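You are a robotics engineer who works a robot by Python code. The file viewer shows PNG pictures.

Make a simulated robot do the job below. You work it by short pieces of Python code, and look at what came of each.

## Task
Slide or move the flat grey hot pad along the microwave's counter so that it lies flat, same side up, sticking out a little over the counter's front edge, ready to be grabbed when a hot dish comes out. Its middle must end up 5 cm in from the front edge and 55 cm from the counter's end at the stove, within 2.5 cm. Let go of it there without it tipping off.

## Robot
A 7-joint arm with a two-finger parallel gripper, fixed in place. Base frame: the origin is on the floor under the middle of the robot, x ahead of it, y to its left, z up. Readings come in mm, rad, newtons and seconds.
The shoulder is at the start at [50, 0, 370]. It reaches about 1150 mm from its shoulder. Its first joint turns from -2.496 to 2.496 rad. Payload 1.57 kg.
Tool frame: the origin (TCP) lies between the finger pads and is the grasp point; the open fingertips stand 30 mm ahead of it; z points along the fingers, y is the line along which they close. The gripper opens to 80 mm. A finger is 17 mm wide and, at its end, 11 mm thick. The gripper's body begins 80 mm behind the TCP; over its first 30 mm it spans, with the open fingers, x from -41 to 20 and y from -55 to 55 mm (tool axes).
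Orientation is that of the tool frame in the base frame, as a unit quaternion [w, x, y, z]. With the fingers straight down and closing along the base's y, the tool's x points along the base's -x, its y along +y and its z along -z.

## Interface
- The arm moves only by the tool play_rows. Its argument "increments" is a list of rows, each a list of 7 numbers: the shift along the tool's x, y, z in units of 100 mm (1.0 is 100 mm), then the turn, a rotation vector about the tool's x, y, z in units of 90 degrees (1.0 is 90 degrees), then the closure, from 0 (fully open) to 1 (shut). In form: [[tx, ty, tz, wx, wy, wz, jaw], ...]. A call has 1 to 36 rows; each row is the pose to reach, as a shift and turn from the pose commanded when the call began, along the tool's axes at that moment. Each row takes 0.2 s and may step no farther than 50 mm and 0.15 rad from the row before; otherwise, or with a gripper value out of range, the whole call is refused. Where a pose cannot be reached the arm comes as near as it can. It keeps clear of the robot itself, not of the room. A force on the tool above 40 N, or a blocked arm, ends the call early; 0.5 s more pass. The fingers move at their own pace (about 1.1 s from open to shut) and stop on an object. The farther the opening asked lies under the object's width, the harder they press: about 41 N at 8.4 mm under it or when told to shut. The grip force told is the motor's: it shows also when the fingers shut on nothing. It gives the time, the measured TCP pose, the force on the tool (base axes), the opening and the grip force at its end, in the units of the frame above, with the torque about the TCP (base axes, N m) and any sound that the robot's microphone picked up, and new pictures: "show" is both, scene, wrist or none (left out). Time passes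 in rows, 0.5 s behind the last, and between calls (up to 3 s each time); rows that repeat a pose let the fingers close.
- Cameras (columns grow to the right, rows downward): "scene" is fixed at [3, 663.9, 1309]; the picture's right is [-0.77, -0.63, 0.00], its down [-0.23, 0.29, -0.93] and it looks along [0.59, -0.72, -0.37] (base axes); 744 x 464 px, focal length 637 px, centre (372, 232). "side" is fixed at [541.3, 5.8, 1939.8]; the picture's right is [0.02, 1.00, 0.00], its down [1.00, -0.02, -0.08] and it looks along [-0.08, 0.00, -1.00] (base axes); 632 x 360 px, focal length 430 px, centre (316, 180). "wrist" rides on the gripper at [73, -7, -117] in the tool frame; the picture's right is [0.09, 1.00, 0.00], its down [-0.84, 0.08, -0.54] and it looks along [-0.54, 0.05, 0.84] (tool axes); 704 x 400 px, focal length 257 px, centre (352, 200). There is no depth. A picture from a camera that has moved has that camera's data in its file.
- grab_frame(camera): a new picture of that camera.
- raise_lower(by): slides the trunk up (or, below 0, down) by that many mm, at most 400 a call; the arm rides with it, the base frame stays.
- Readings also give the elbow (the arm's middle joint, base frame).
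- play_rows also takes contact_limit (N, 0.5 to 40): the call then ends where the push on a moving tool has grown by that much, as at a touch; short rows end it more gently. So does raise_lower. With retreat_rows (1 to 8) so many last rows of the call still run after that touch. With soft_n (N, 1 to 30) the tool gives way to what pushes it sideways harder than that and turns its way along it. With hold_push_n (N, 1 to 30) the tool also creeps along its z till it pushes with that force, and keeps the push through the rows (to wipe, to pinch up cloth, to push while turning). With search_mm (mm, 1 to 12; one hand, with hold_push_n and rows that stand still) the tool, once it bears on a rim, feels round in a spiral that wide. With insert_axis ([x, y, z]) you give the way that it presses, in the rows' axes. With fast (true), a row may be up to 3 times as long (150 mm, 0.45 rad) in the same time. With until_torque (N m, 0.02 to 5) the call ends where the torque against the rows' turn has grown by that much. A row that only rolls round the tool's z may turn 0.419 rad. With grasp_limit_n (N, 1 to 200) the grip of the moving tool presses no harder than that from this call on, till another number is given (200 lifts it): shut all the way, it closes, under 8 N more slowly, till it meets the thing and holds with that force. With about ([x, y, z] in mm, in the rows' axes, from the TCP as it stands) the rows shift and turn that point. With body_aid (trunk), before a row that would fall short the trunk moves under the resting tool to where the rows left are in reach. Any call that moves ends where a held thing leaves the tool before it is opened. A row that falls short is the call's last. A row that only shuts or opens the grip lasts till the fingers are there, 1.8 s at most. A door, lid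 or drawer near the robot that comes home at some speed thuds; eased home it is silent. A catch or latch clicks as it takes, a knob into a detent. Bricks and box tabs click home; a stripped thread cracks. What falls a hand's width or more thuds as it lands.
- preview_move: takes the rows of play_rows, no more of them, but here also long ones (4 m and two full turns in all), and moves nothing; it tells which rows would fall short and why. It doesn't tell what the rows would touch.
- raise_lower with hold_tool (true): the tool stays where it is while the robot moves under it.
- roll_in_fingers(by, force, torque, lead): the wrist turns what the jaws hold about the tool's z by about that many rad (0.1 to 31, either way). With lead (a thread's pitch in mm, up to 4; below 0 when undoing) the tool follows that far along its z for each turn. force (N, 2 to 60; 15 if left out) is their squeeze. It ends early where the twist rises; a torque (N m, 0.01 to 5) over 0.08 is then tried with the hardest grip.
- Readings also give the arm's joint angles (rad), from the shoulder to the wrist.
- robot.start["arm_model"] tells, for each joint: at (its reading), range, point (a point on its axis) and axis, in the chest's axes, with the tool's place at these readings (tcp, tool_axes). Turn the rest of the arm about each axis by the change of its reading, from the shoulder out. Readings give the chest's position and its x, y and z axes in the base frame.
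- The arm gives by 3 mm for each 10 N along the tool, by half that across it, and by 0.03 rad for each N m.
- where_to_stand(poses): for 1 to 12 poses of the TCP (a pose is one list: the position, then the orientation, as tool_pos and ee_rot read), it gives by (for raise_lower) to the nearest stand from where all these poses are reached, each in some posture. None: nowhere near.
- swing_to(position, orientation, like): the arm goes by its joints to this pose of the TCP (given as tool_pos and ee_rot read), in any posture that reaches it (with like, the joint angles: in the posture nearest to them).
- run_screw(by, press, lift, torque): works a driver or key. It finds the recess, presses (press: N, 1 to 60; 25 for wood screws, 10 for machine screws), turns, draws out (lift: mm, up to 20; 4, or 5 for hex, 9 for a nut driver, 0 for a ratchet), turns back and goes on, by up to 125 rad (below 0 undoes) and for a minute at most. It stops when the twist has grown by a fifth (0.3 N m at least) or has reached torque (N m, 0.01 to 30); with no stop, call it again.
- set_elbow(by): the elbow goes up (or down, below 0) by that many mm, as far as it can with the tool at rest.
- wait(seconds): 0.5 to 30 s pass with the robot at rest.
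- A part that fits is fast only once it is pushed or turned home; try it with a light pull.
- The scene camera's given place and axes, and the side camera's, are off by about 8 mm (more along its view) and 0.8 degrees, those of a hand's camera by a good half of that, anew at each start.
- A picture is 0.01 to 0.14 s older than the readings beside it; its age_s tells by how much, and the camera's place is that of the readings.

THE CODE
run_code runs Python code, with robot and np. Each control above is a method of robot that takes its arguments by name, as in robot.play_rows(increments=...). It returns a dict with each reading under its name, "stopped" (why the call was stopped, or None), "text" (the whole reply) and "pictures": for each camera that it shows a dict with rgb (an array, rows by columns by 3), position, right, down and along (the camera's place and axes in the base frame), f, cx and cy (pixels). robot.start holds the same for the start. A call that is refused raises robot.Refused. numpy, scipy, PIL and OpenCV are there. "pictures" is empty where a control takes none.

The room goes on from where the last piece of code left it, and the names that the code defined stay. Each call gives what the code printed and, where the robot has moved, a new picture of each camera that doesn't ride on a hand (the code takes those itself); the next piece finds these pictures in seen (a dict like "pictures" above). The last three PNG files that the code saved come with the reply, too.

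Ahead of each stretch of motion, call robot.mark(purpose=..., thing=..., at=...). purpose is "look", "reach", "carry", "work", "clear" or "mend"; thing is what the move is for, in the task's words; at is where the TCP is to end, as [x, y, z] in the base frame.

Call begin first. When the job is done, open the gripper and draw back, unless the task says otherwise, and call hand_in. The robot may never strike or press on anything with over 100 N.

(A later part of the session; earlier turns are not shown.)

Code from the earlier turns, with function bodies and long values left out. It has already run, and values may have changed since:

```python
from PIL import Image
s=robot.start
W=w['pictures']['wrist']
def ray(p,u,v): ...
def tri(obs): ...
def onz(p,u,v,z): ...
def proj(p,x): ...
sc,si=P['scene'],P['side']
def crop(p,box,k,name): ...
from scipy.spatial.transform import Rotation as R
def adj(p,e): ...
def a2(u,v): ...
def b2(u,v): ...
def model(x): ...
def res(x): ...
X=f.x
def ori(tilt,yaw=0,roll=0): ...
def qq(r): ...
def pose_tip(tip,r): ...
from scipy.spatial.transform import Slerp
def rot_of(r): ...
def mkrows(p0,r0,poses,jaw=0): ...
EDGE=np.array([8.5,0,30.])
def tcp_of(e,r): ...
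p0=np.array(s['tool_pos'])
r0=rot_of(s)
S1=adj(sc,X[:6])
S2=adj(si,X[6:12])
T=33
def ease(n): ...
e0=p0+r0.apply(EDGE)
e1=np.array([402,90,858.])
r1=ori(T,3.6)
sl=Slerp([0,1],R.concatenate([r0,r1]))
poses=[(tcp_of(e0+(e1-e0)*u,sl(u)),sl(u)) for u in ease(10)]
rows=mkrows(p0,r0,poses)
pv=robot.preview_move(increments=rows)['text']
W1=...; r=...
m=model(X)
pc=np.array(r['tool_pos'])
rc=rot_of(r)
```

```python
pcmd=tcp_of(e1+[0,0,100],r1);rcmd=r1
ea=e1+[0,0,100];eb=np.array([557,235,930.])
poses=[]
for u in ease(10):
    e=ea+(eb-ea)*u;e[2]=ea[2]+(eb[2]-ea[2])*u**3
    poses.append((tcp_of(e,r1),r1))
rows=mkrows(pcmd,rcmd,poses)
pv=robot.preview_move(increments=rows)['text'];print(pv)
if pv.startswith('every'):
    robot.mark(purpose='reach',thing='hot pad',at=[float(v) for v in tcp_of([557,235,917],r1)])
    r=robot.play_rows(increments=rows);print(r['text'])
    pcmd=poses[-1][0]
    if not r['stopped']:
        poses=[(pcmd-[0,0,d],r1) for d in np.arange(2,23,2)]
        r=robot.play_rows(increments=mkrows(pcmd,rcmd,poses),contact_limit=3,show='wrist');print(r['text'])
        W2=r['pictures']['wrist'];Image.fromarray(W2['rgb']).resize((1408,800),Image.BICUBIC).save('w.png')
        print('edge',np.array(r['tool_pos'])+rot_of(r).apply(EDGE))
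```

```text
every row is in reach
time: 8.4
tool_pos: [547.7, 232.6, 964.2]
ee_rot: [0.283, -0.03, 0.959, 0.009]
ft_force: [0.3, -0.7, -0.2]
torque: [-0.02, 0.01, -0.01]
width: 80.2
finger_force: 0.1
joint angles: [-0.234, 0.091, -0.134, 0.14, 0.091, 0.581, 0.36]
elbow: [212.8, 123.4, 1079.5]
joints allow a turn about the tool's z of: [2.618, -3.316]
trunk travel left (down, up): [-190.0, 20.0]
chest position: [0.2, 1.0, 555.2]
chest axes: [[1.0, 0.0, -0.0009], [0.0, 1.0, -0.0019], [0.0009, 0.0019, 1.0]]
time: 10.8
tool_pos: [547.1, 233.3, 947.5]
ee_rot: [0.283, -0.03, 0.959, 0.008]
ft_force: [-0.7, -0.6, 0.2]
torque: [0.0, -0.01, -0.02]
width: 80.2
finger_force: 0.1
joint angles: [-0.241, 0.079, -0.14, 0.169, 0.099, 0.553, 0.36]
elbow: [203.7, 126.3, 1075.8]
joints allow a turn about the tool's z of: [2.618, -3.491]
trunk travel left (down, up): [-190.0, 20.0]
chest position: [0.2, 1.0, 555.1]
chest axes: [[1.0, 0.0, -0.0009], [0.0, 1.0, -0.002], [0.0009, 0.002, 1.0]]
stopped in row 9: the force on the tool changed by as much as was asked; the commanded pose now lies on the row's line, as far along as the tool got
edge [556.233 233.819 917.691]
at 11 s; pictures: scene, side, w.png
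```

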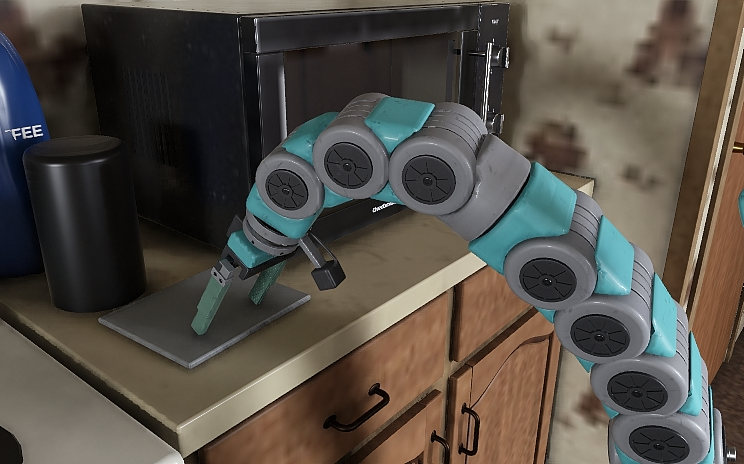

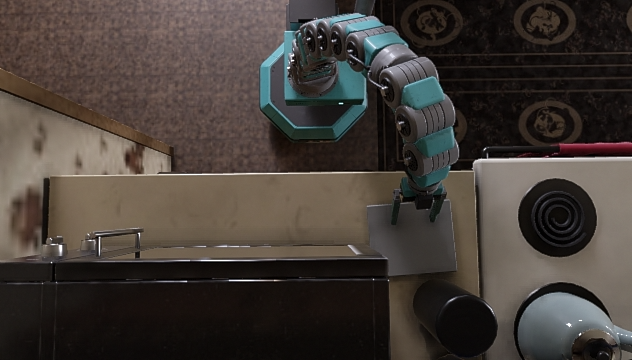

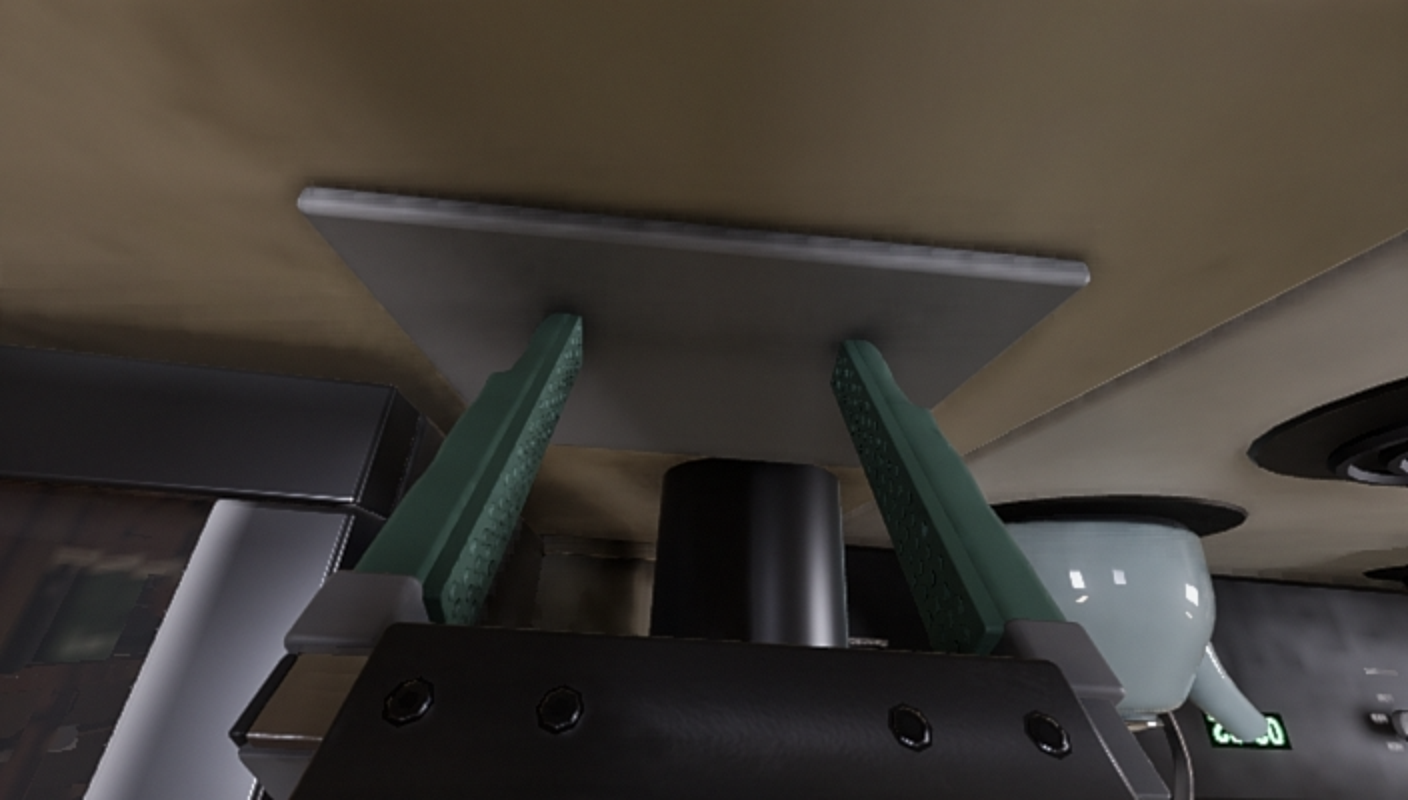

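```python
g1=robot.grab_frame(camera='scene')['pictures']['scene'];g2=robot.grab_frame(camera='side')['pictures']['side']
crop(g1,(20,220,340,400),5,'a.png');crop(g2,(340,160,510,360),7,'b.png')
d=np.abs(g1['rgb'].astype(int)-sc['rgb'].astype(int)).clip(0,63)*4
Image.fromarray(d.astype('uint8')).resize((1488,928)).save('c.png')
for k,uv in dict(C=(298,208),D=(1090,284)).items():print(k,onz(W2,uv[0]/2,uv[1]/2,917))
```

```text
C [530.722 128.939 917.   ]
D [519.453 331.849 917.   ]
at 11 s; pictures: a.png, b.png, c.png
```

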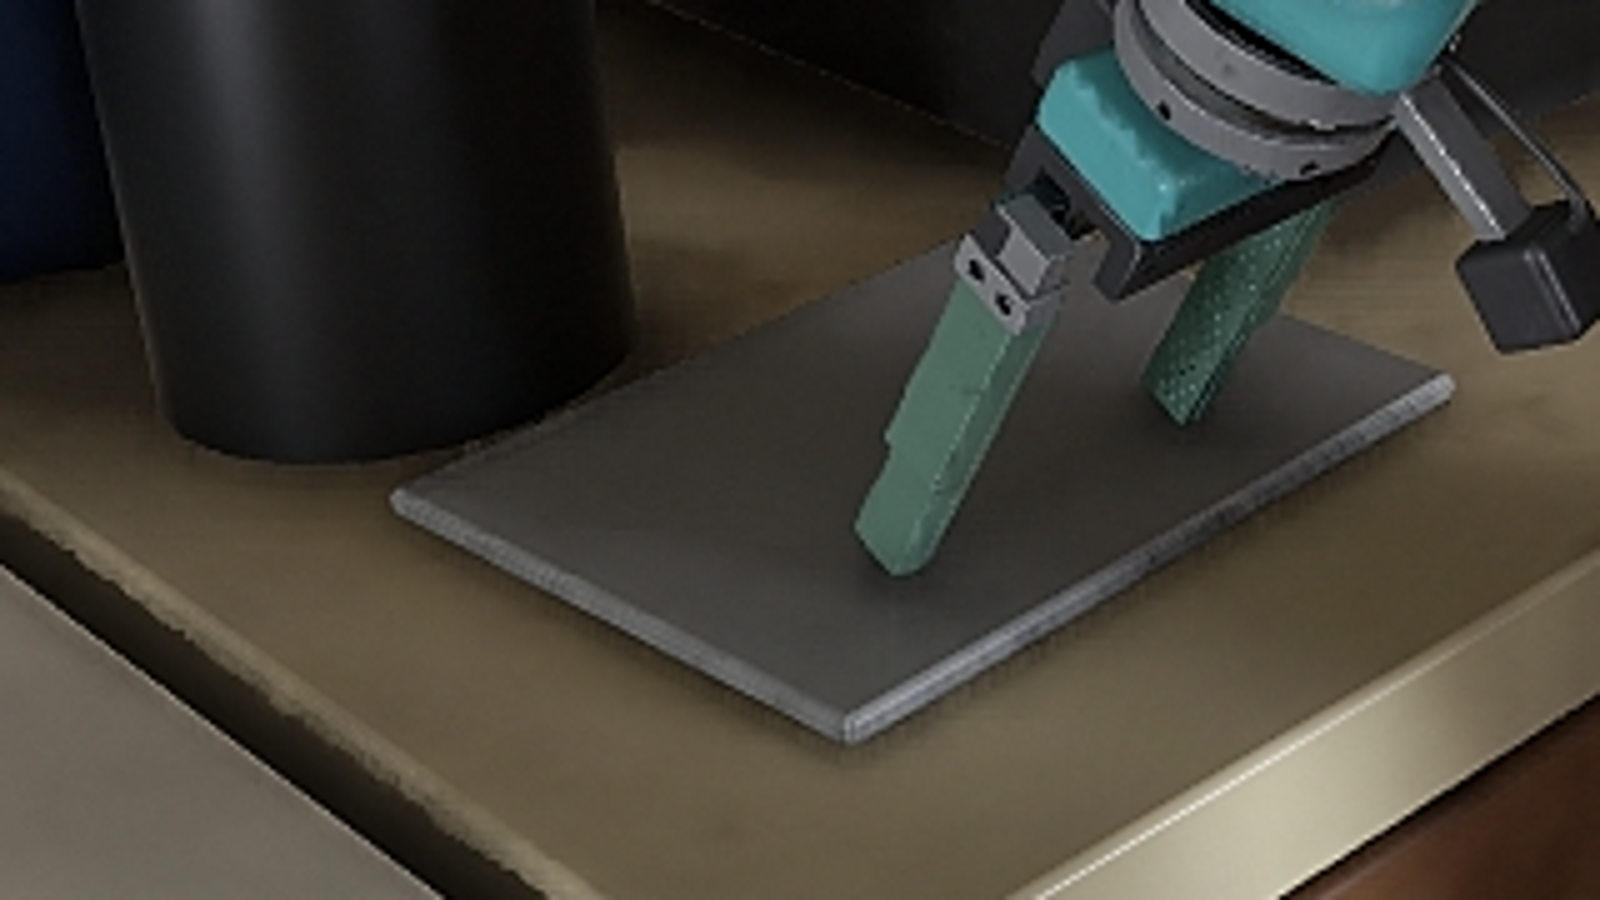

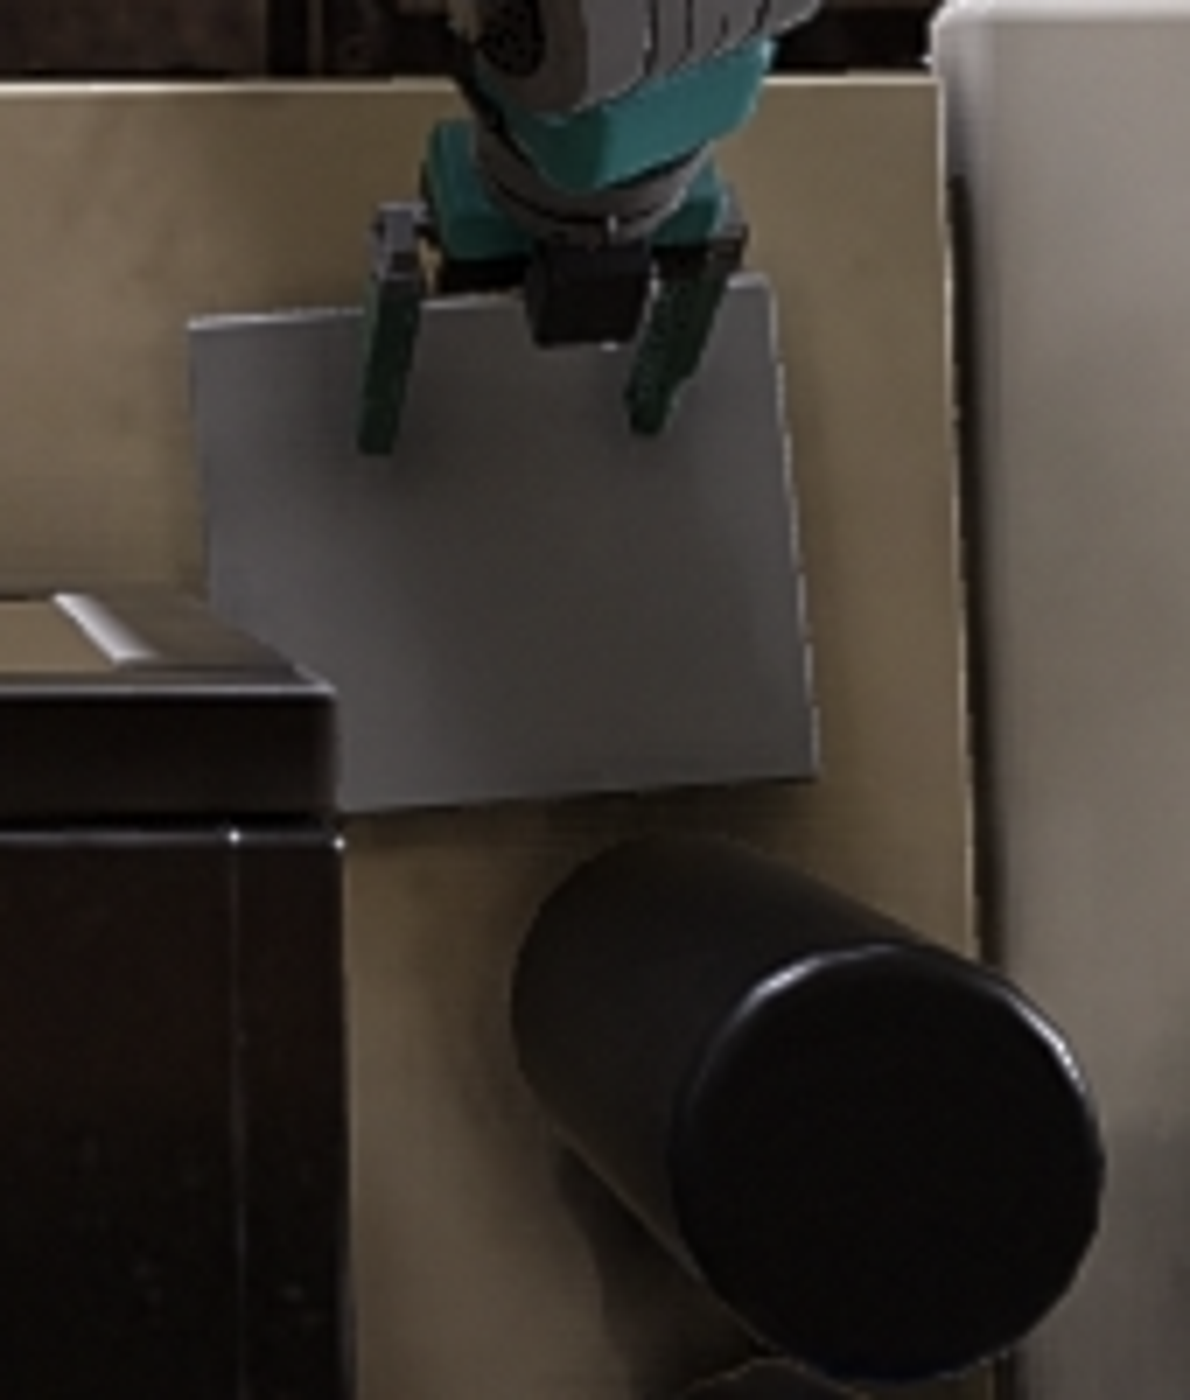

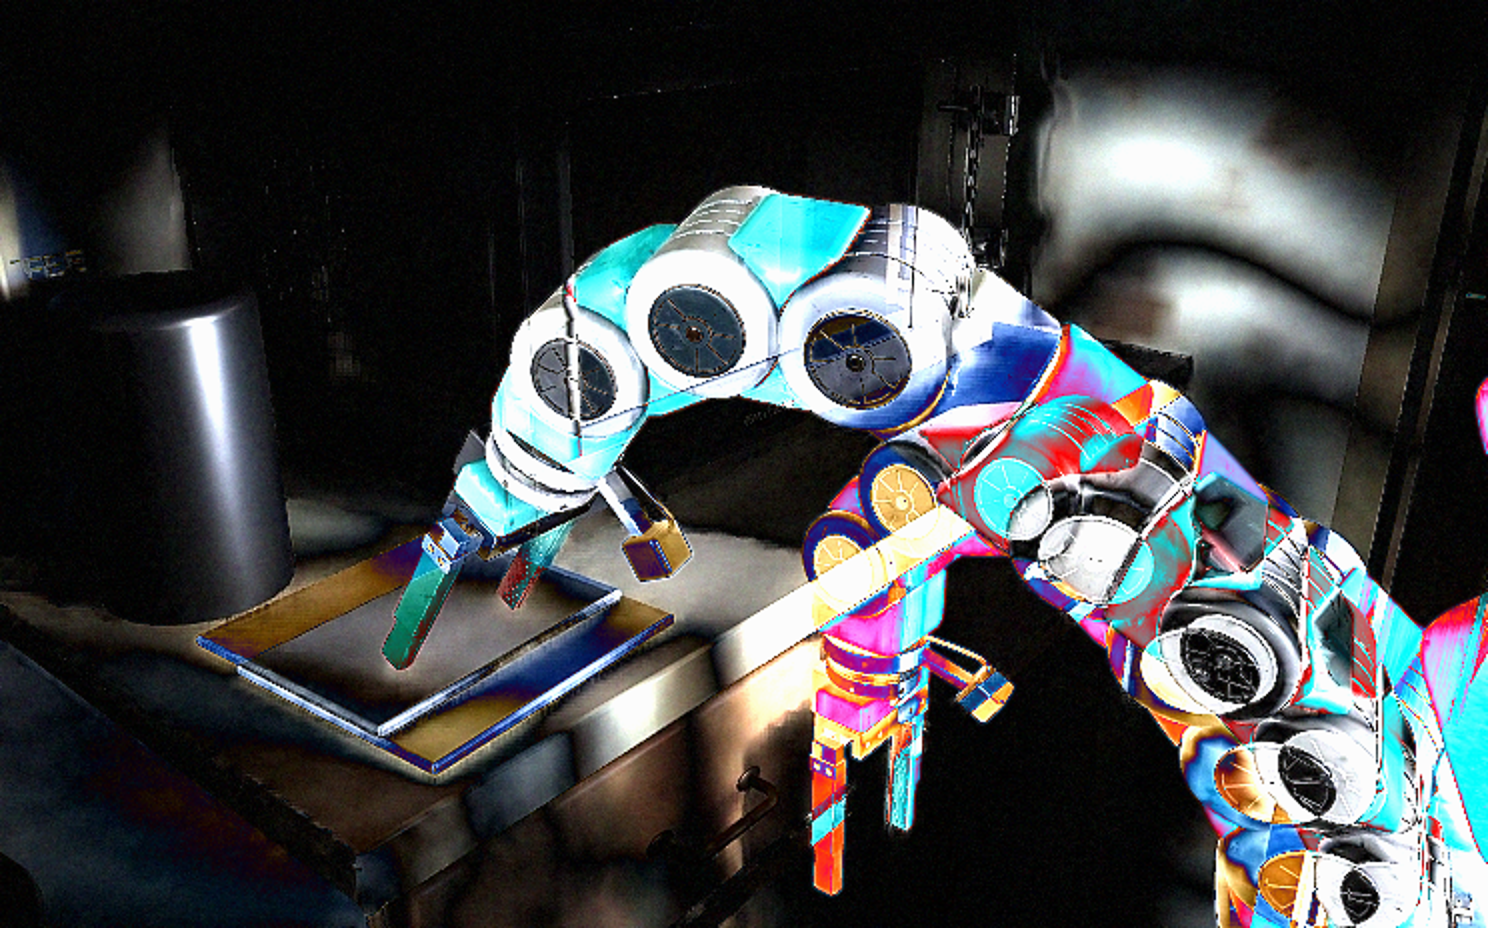

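```python
A_=onz(S2,340+821/7,160+778/7,917.2);C_=onz(S2,340+187/7,160+318/7,917.2);D_=onz(S2,340+769/7,160+275/7,917.2)
A1=onz(S1,20+391/5,220+490/5,917.2);C1=onz(S1,20+1454/5,220+376/5,917.2)
print(A_,C_,D_,(A_+C_)/2,(A1+C1)/2)
cen=((A_+C_)+(A1+C1))/4
pcmd=tcp_of([557,235,917.7],r1)
tx,ty=cen[0],cen[1]+1
es=[[557,235,924],[560,234.7,931]]+[[557+(tx-557)*u,235+(ty-235)*u,z] for u,z in((.3,934),(.65,934),(.92,931),(1,925))]
poses=[(tcp_of(e,r1),r1) for e in es]
rows=mkrows(pcmd,rcmd,poses)
pv=robot.preview_move(increments=rows)['text'];print(pv)
if pv.startswith('every'):
    robot.mark(purpose='mend',thing='hot pad',at=[float(v) for v in tcp_of([tx,ty,917],r1)])
    r=robot.play_rows(increments=rows);print(r['text'])
    pcmd=poses[-1][0]
    if not r['stopped']:
        poses=[(pcmd-[0,0,d],r1) for d in np.arange(2,19,2)]
        r=robot.play_rows(increments=mkrows(pcmd,rcmd,poses),contact_limit=3,show='wrist');print(r['text'])
        W3=r['pictures']['wrist'];Image.fromarray(W3['rgb']).resize((1408,800),Image.BICUBIC).save('w.png')
        print('edge',np.array(r['tool_pos'])+rot_of(r).apply(EDGE))
```

```text
[685.752 335.876 917.2  ] [527.23  127.097 917.2  ] [516.474 325.704 917.2  ] [606.491 231.487 917.2  ] [605.839 232.849 917.2  ]
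every row is in reach
time: 12.2
tool_pos: [597.1, 230.8, 956.4]
ee_rot: [0.283, -0.03, 0.959, 0.009]
ft_force: [0.3, -0.7, 0.0]
torque: [-0.02, -0.01, -0.03]
width: 80.2
finger_force: 0.1
joint angles: [-0.204, 0.141, -0.126, 0.087, 0.065, 0.6, 0.346]
elbow: [264.4, 124.8, 1065.5]
joints allow a turn about the tool's z of: [2.618, -3.316]
trunk travel left (down, up): [-190.0, 20.0]
chest position: [0.5, 1.0, 555.2]
chest axes: [[1.0, 0.0, -0.0014], [0.0, 1.0, -0.002], [0.0014, 0.002, 1.0]]
time: 13.9
tool_pos: [596.4, 230.6, 946.9]
ee_rot: [0.283, -0.03, 0.959, 0.009]
ft_force: [0.2, -1.0, 0.7]
torque: [-0.03, -0.02, -0.04]
width: 80.2
finger_force: 0.1
joint angles: [-0.208, 0.133, -0.127, 0.108, 0.07, 0.581, 0.344]
elbow: [259.1, 123.5, 1063.9]
joints allow a turn about the tool's z of: [2.618, -3.316]
trunk travel left (down, up): [-190.0, 20.0]
chest position: [0.4, 0.9, 555.2]
chest axes: [[1.0, 0.0, -0.0012], [0.0, 1.0, -0.0019], [0.0012, 0.0019, 1.0]]
stopped in row 6: the force on the tool changed by as much as was asked; the commanded pose now lies on the row's line, as far along as the tool got
edge [605.531 231.181 917.092]
at 14 s; pictures: scene, side, w.png
```

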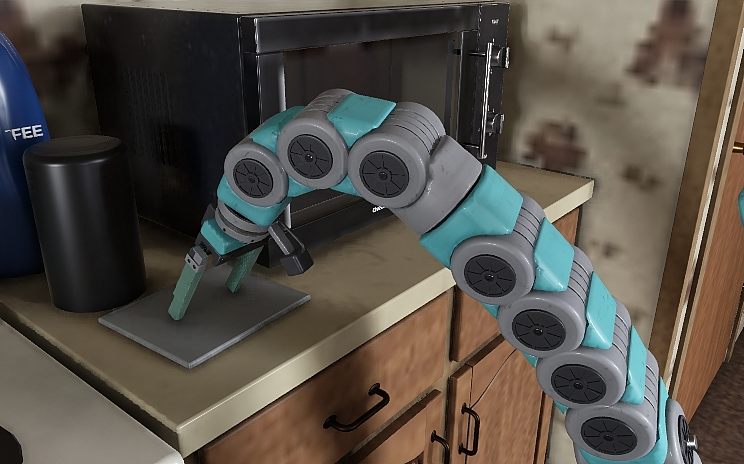

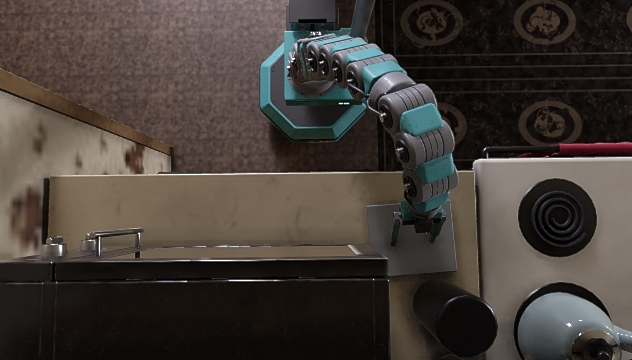

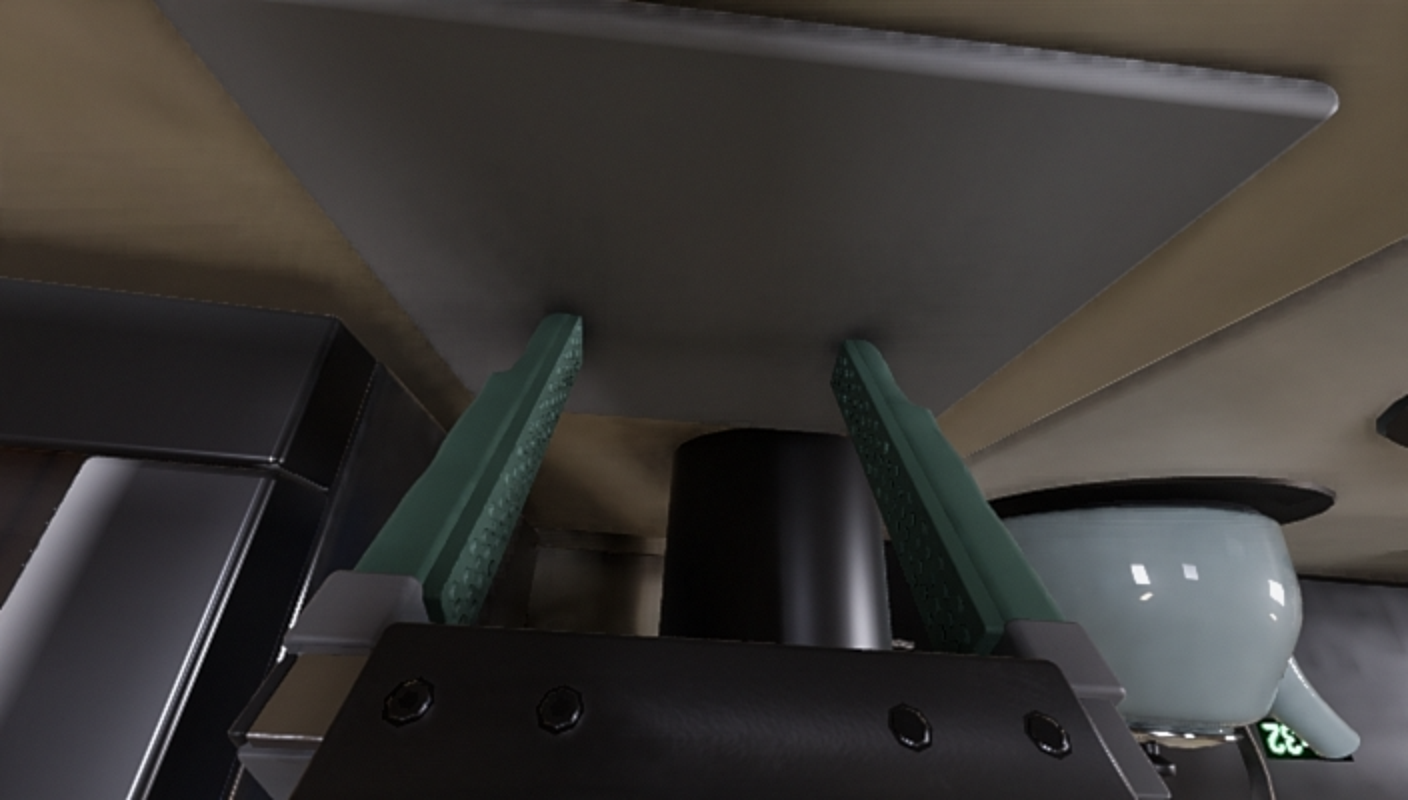

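```python
ec=np.array([tx,ty,917.1]);pcmd=tcp_of(ec,r1);rcmd=r1
def bez(Ps,n=400):
    from math import comb
    t=np.linspace(0,1,n)[:,None];k=len(Ps)-1
    c=sum(comb(k,i)*t**i*(1-t)**(k-i)*np.array(Ps[i],float) for i in range(k+1))
    sL=np.r_[0,np.cumsum(np.linalg.norm(np.diff(c,axis=0),axis=1))]
    return lambda u:np.array([np.interp(u*sL[-1],sL,c[:,j]) for j in range(c.shape[1])])
path=bez([ec,[520,ty+3,917.1],[500,ty+8,917.1],[503,205,917.1],[503,120,917.1]])
poses=[(pcmd,r1)]*2
for u in ease(16):
    rr=ori(T,3.6*(1-min(1,u/0.7)));e=path(u);poses.append((tcp_of(e,rr),rr))
    a=np.radians(3.3*(1-min(1,u/0.7)));print(e[:2],'back corner',e[:2]+83.6*np.array([np.cos(a),np.sin(a)])-99.5*np.array([-np.sin(a),np.cos(a)]))
rows=mkrows(pcmd,rcmd,poses)
pv=robot.preview_move(increments=rows)['text'];print(pv)
DOWN=[float(v) for v in r1.inv().apply([0,0,-1])]
if pv.startswith('every'):
    robot.mark(purpose='work',thing='hot pad',at=[float(v) for v in tcp_of([496,-158,917],ori(T,0))])
    r=robot.play_rows(increments=rows,hold_push_n=6,insert_axis=DOWN,show='wrist');print(r['text'])
    pcmd,rcmd=poses[-1]
    W4=r['pictures']['wrist'];Image.fromarray(W4['rgb']).resize((1408,800),Image.BICUBIC).save('w.png')
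    print('edge',np.array(r['tool_pos'])+rot_of(r).apply(EDGE))
```

```text
[603.906 233.248] back corner [693.007 138.643]
[597.522 233.483] back corner [686.377 138.646]
[587.604 233.866] back corner [676.073 138.669]
[574.739 234.345] back corner [662.706 138.683]
[559.512 234.723] back corner [646.881 138.516]
[542.518 234.381] back corner [629.216 137.569]
[524.674 231.209] back corner [610.651 133.755]
[510.444 219.624] back corner [595.67  121.513]
[504.975 201.778] back corner [589.446 103.016]
[503.383 183.675] back corner [587.117  84.288]
[502.973 166.68 ] back corner [586.573  67.18 ]
[502.925 151.447] back corner [586.525  51.947]
[502.96  138.574] back corner [586.56   39.074]
[502.99  128.648] back corner [586.59   29.148]
[502.999 122.26 ] back corner [586.599  22.76 ]
[503. 120.] back corner [586.6  20.5]
every row is in reach
time: 17.9
tool_pos: [491.2, 118.3, 948.3]
ee_rot: [0.285, 0.0, 0.959, 0.0]
ft_force: [-1.7, 3.6, 5.1]
torque: [0.0, 0.0, 0.02]
width: 79.7
finger_force: 0.0
joint angles: [-0.192, -0.016, -0.08, 0.276, 0.035, 0.508, 0.241]
elbow: [126.3, 65.0, 1099.1]
joints allow a turn about the tool's z of: [2.094, -3.665]
trunk travel left (down, up): [-190.0, 20.0]
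chest position: [-0.8, 1.8, 553.7]
chest axes: [[1.0, 0.0, 0.0002], [0.0, 1.0, -0.0017], [-0.0002, 0.0017, 1.0]]
edge [500.464 118.3   918.527]
at 18 s; pictures: scene, side, w.png
```

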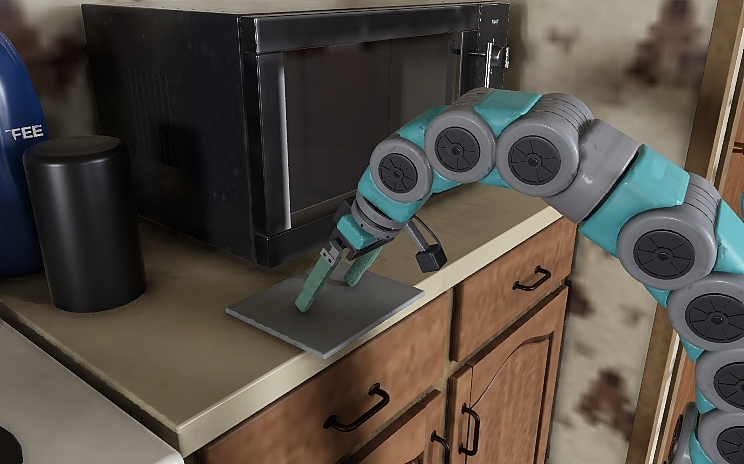

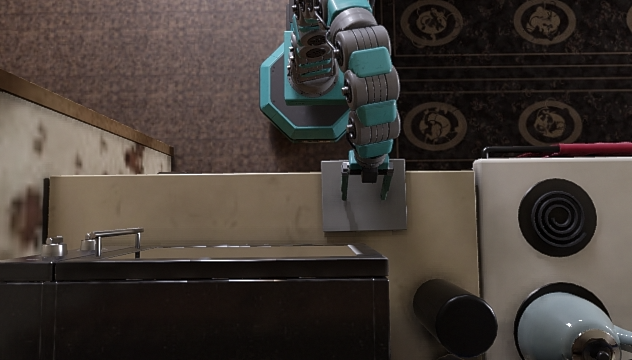

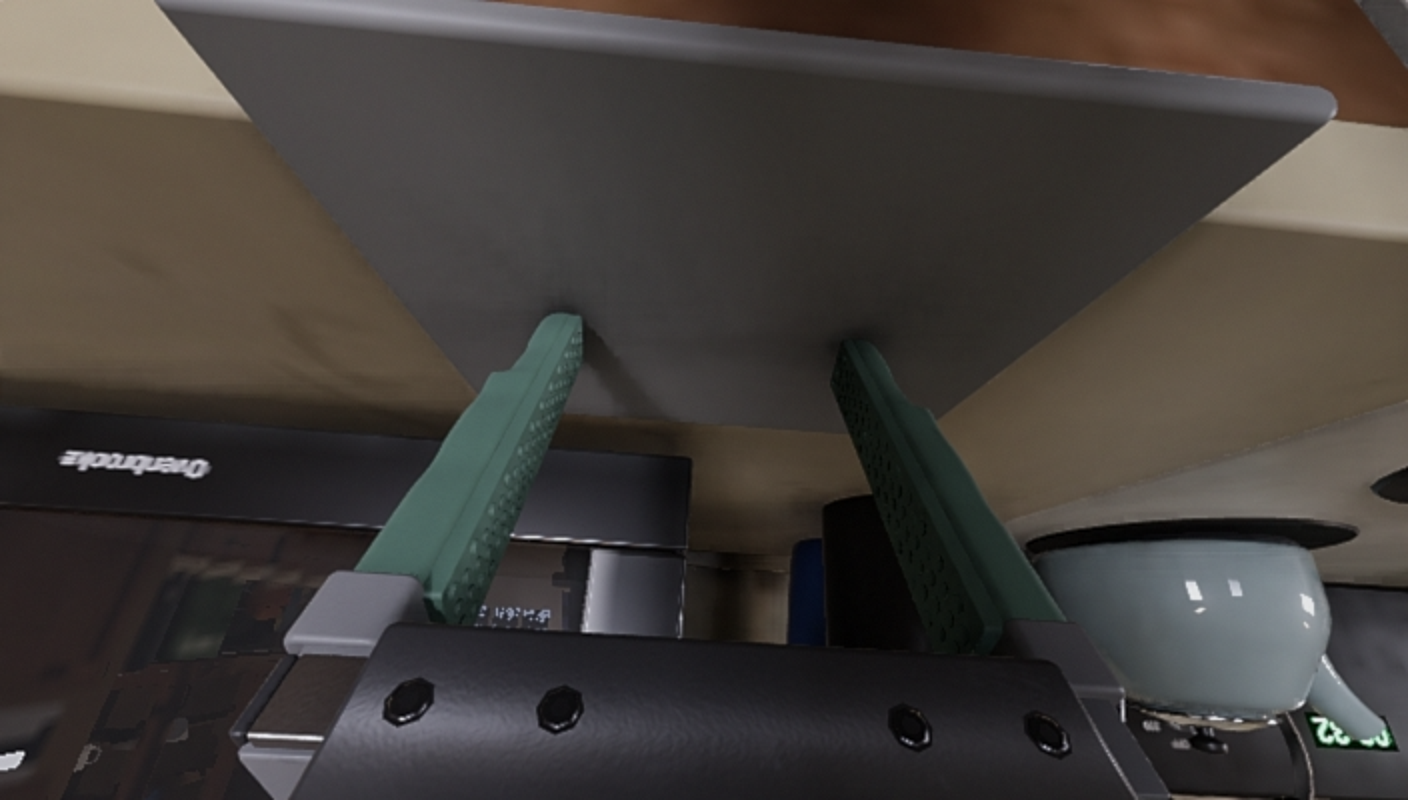

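```python
crop(seen['side'],(305,145,425,245),10,'b.png');crop(seen['scene'],(210,240,450,380),6,'a.png')
```

```text
at 18 s; pictures: b.png, a.png
```

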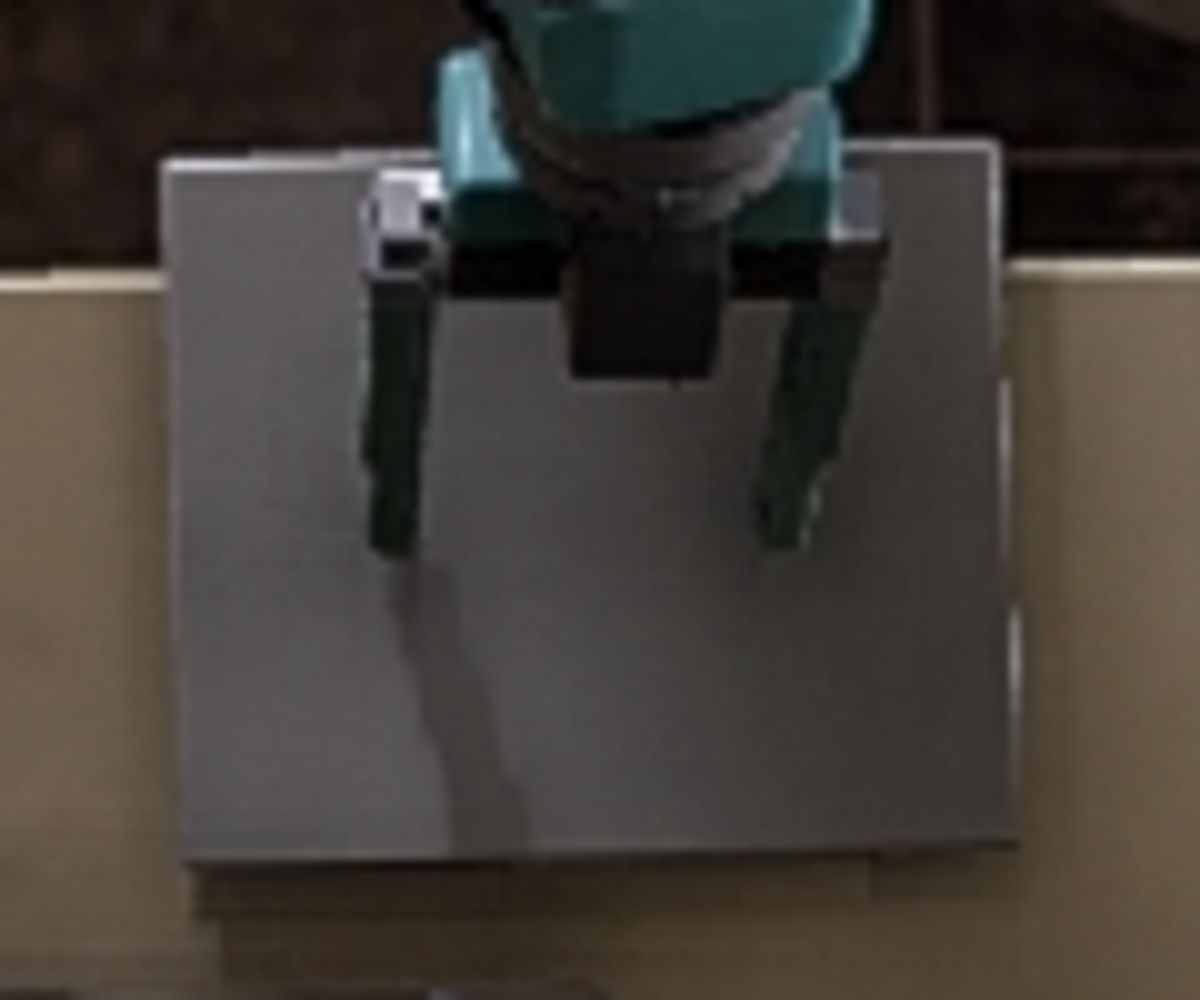

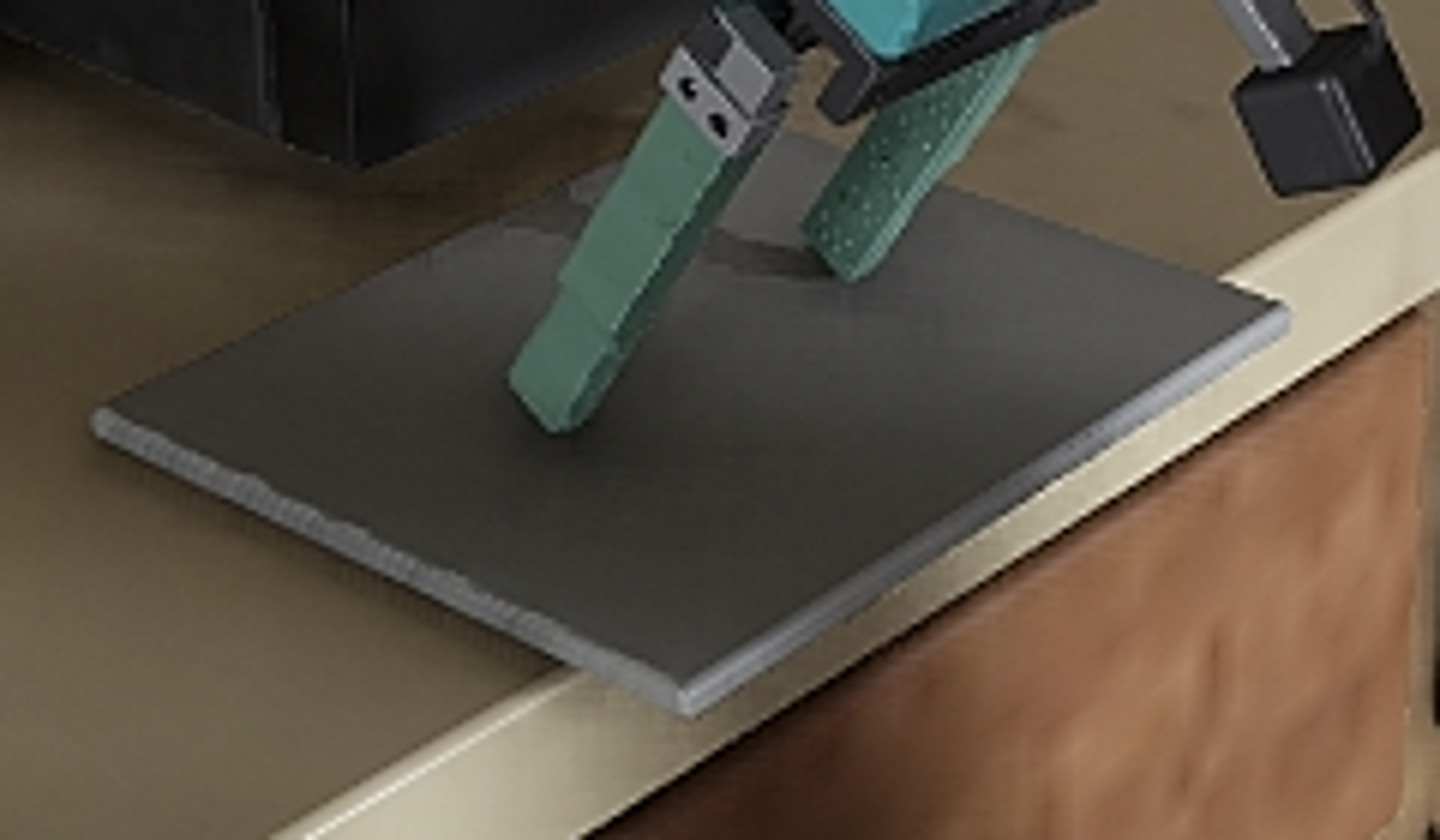

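```python
cs=np.array([onz(S2,305+u/10,145+v/10,917.2) for u,v in((162,157),(1000,139),(1020,843),(184,862))])
c2=cs.mean(0);c1=(onz(S1,210+92/6,240+410/6,917.2)+onz(S1,210+1291/6,240+303/6,917.2))/2
rel=lambda c:np.array([(c-m['cn'])@m['ex'],-(c-m['cn'])@m['ey']])
print(cs,c1,c2,rel(c1),rel(c2))
cur=(rel(c1)+rel(c2))/2
dv=m['ex']*(51-cur[0])-m['ey']*(550-cur[1]);print(dv)
poses=[(pcmd+dv*u,rcmd) for u in ease(18)]
rows=mkrows(pcmd,rcmd,poses)
pv=robot.preview_move(increments=rows)['text'];print(pv)
if pv.startswith('every') and abs(dv[0])<12 and -290<dv[1]<-260:
    robot.mark(purpose='work',thing='hot pad',at=[float(v) for v in np.array(r['tool_pos'])+dv])
    r=robot.play_rows(increments=rows,hold_push_n=6,insert_axis=DOWN,show='wrist');print(r['text'])
    pcmd,rcmd=poses[-1]
    W5=r['pictures']['wrist'];Image.fromarray(W5['rgb']).resize((1408,800),Image.BICUBIC).save('w.png')
    print('edge',np.array(r['tool_pos'])+rot_of(r).apply(EDGE))
    g2=robot.grab_frame(camera='side')['pictures']['side'];crop(g2,(190,145,310,245),10,'b.png')
```

```text
[[417.986  20.939 917.2  ]
 [417.533 222.187 917.2  ]
 [585.575 220.999 917.2  ]
 [586.18   22.725 917.2  ]] [502.922 122.132 917.2  ] [501.819 121.712 917.2  ] [ 57.111 269.319] [ 56.01  269.744]
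[  -6.957 -280.437   -0.   ]
every row is in reach
time: 22.0
tool_pos: [484.2, -161.3, 947.5]
ee_rot: [0.286, 0.0, 0.958, 0.0]
ft_force: [-0.3, 2.6, 4.6]
torque: [-0.04, -0.03, -0.01]
width: 79.6
finger_force: 0.1
joint angles: [0.047, -0.019, 0.185, 0.257, -0.291, 0.524, -0.229]
elbow: [124.3, -107.5, 1085.7]
joints allow a turn about the tool's z of: [3.665, -3.142]
trunk travel left (down, up): [-190.0, 20.0]
chest position: [-0.7, 1.3, 553.7]
chest axes: [[1.0, 0.0001, 0.0001], [-0.0001, 1.0, -0.0007], [-0.0001, 0.0007, 1.0]]
edge [ 493.538 -161.3    917.75 ]
at 22 s; pictures: scene, side, w.png, b.png
```

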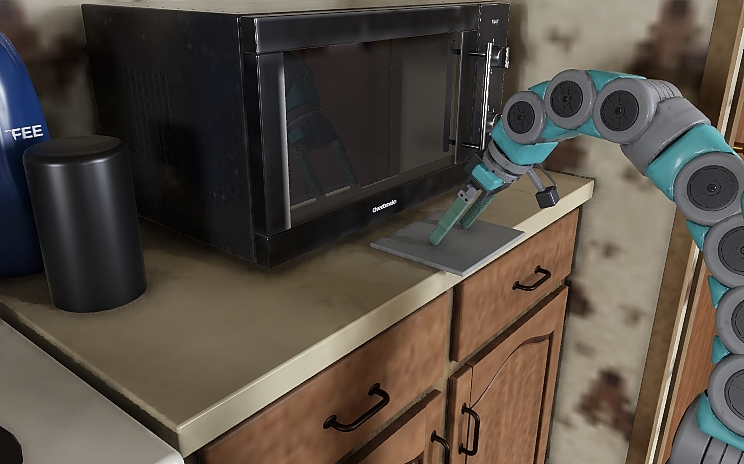

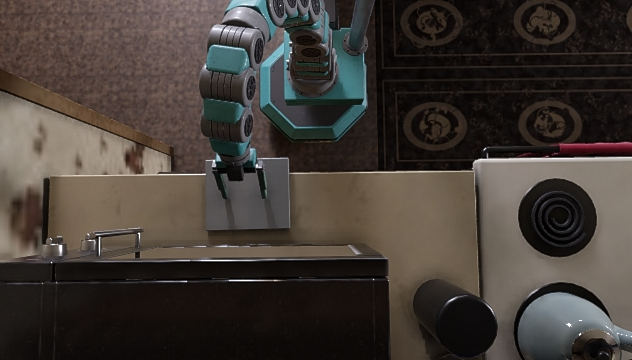

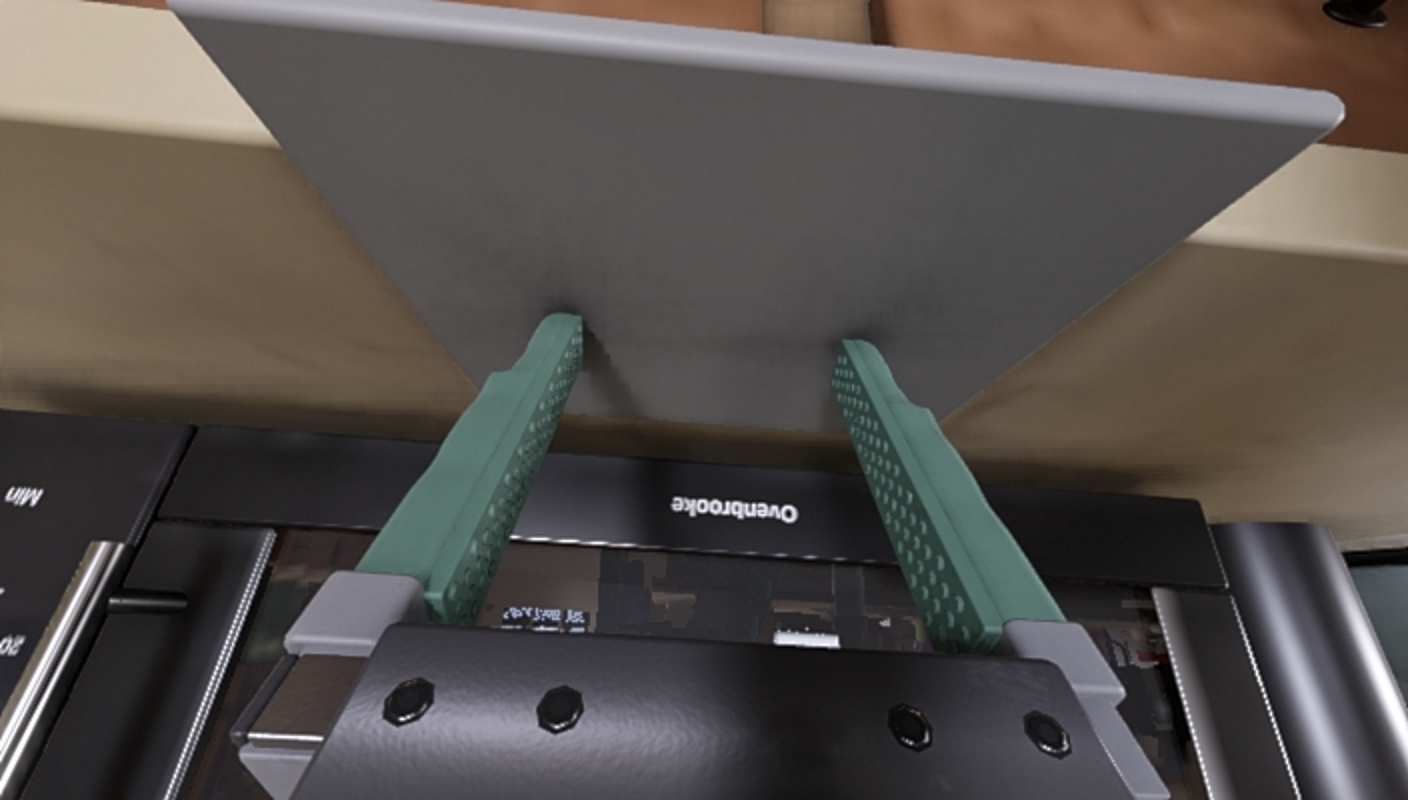

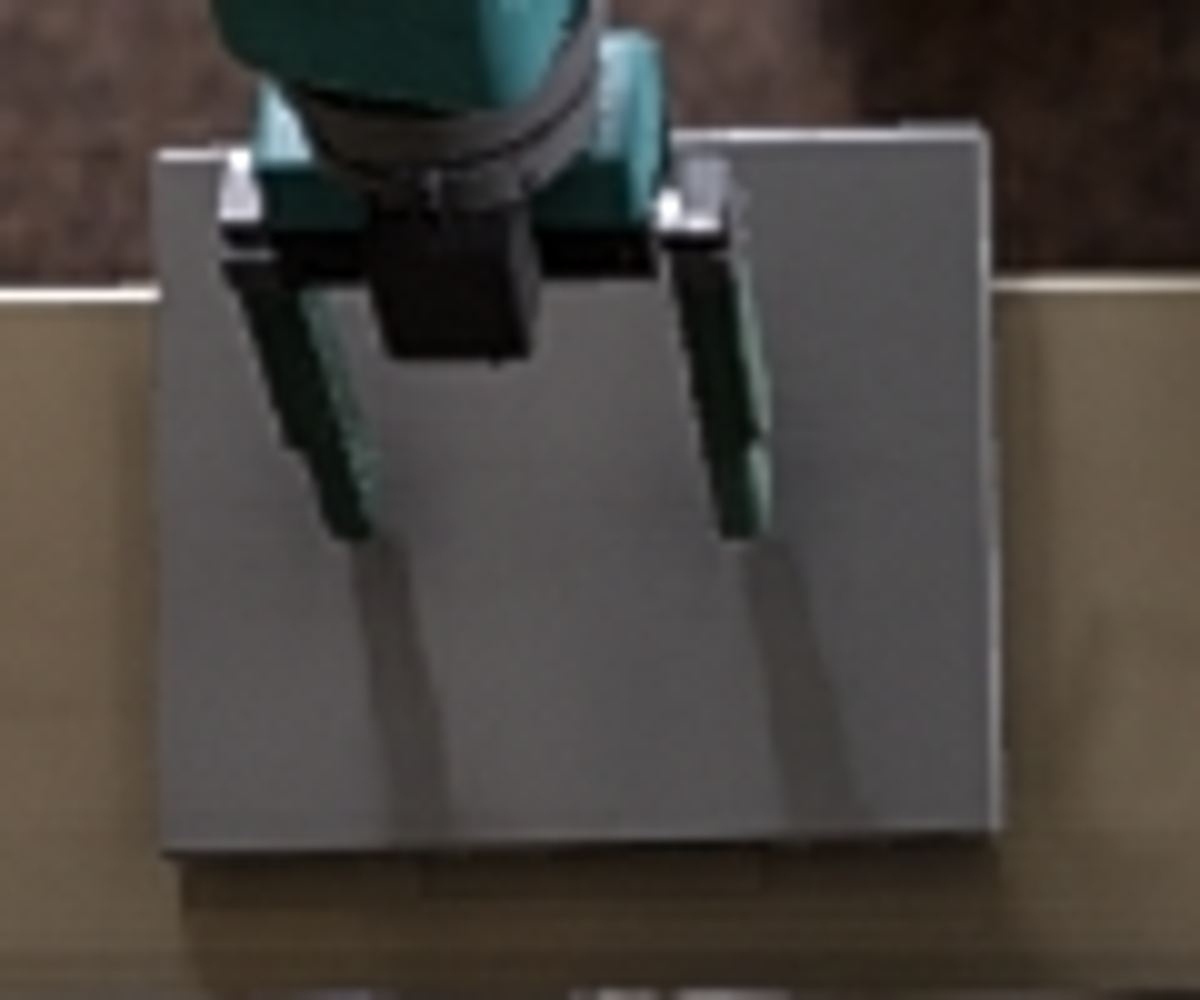

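```python
cs=np.array([onz(S2,190+u/10,145+v/10,917.2) for u,v in((155,148),(986,123),(1001,830),(162,851))])
cur=rel(cs.mean(0));print(cur)
offs=[[0,0,3],[0,0,10],[-2,0,23],[-12,0,40],[-32,0,54],[-60,0,63],[-88,0,68],[-108,0,70],[-116,0,70]]
poses=[(pcmd+o,rcmd) for o in offs]
rows=mkrows(pcmd,rcmd,poses)
pv=robot.preview_move(increments=rows)['text'];print(pv)
if pv.startswith('every') and np.linalg.norm(cur-[50,550])<8:
    robot.mark(purpose='clear',thing='hot pad',at=[float(v) for v in np.array(r['tool_pos'])+offs[-1]])
    r=robot.play_rows(increments=rows,show='wrist');print(r['text'])
    W6=r['pictures']['wrist'];Image.fromarray(W6['rgb']).resize((1408,800),Image.BICUBIC).save('w.png')
    g2=robot.grab_frame(camera='side')['pictures']['side'];crop(g2,(190,145,310,245),10,'b.png')
    g1=robot.grab_frame(camera='scene')['pictures']['scene'];crop(g1,(350,190,550,300),7,'a.png')
```

```text
[ 49.066 547.658]
every row is in reach
time: 25.0
tool_pos: [371.1, -162.3, 1015.4]
ee_rot: [0.284, 0.001, 0.959, 0.001]
ft_force: [-0.2, 0.0, -0.4]
torque: [0.01, -0.04, -0.03]
width: 80.1
finger_force: 0.0
joint angles: [0.052, -0.065, 0.168, 0.209, -0.298, 0.63, -0.265]
elbow: [39.4, -98.0, 1103.3]
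joints allow a turn about the tool's z of: [3.665, -2.967]
trunk travel left (down, up): [-190.0, 20.0]
chest position: [-0.7, 0.2, 556.5]
chest axes: [[1.0, 0.0, 0.0003], [0.0, 1.0, -0.0002], [-0.0003, 0.0002, 1.0]]
at 25 s; pictures: scene, side, w.png, b.png, a.png
```

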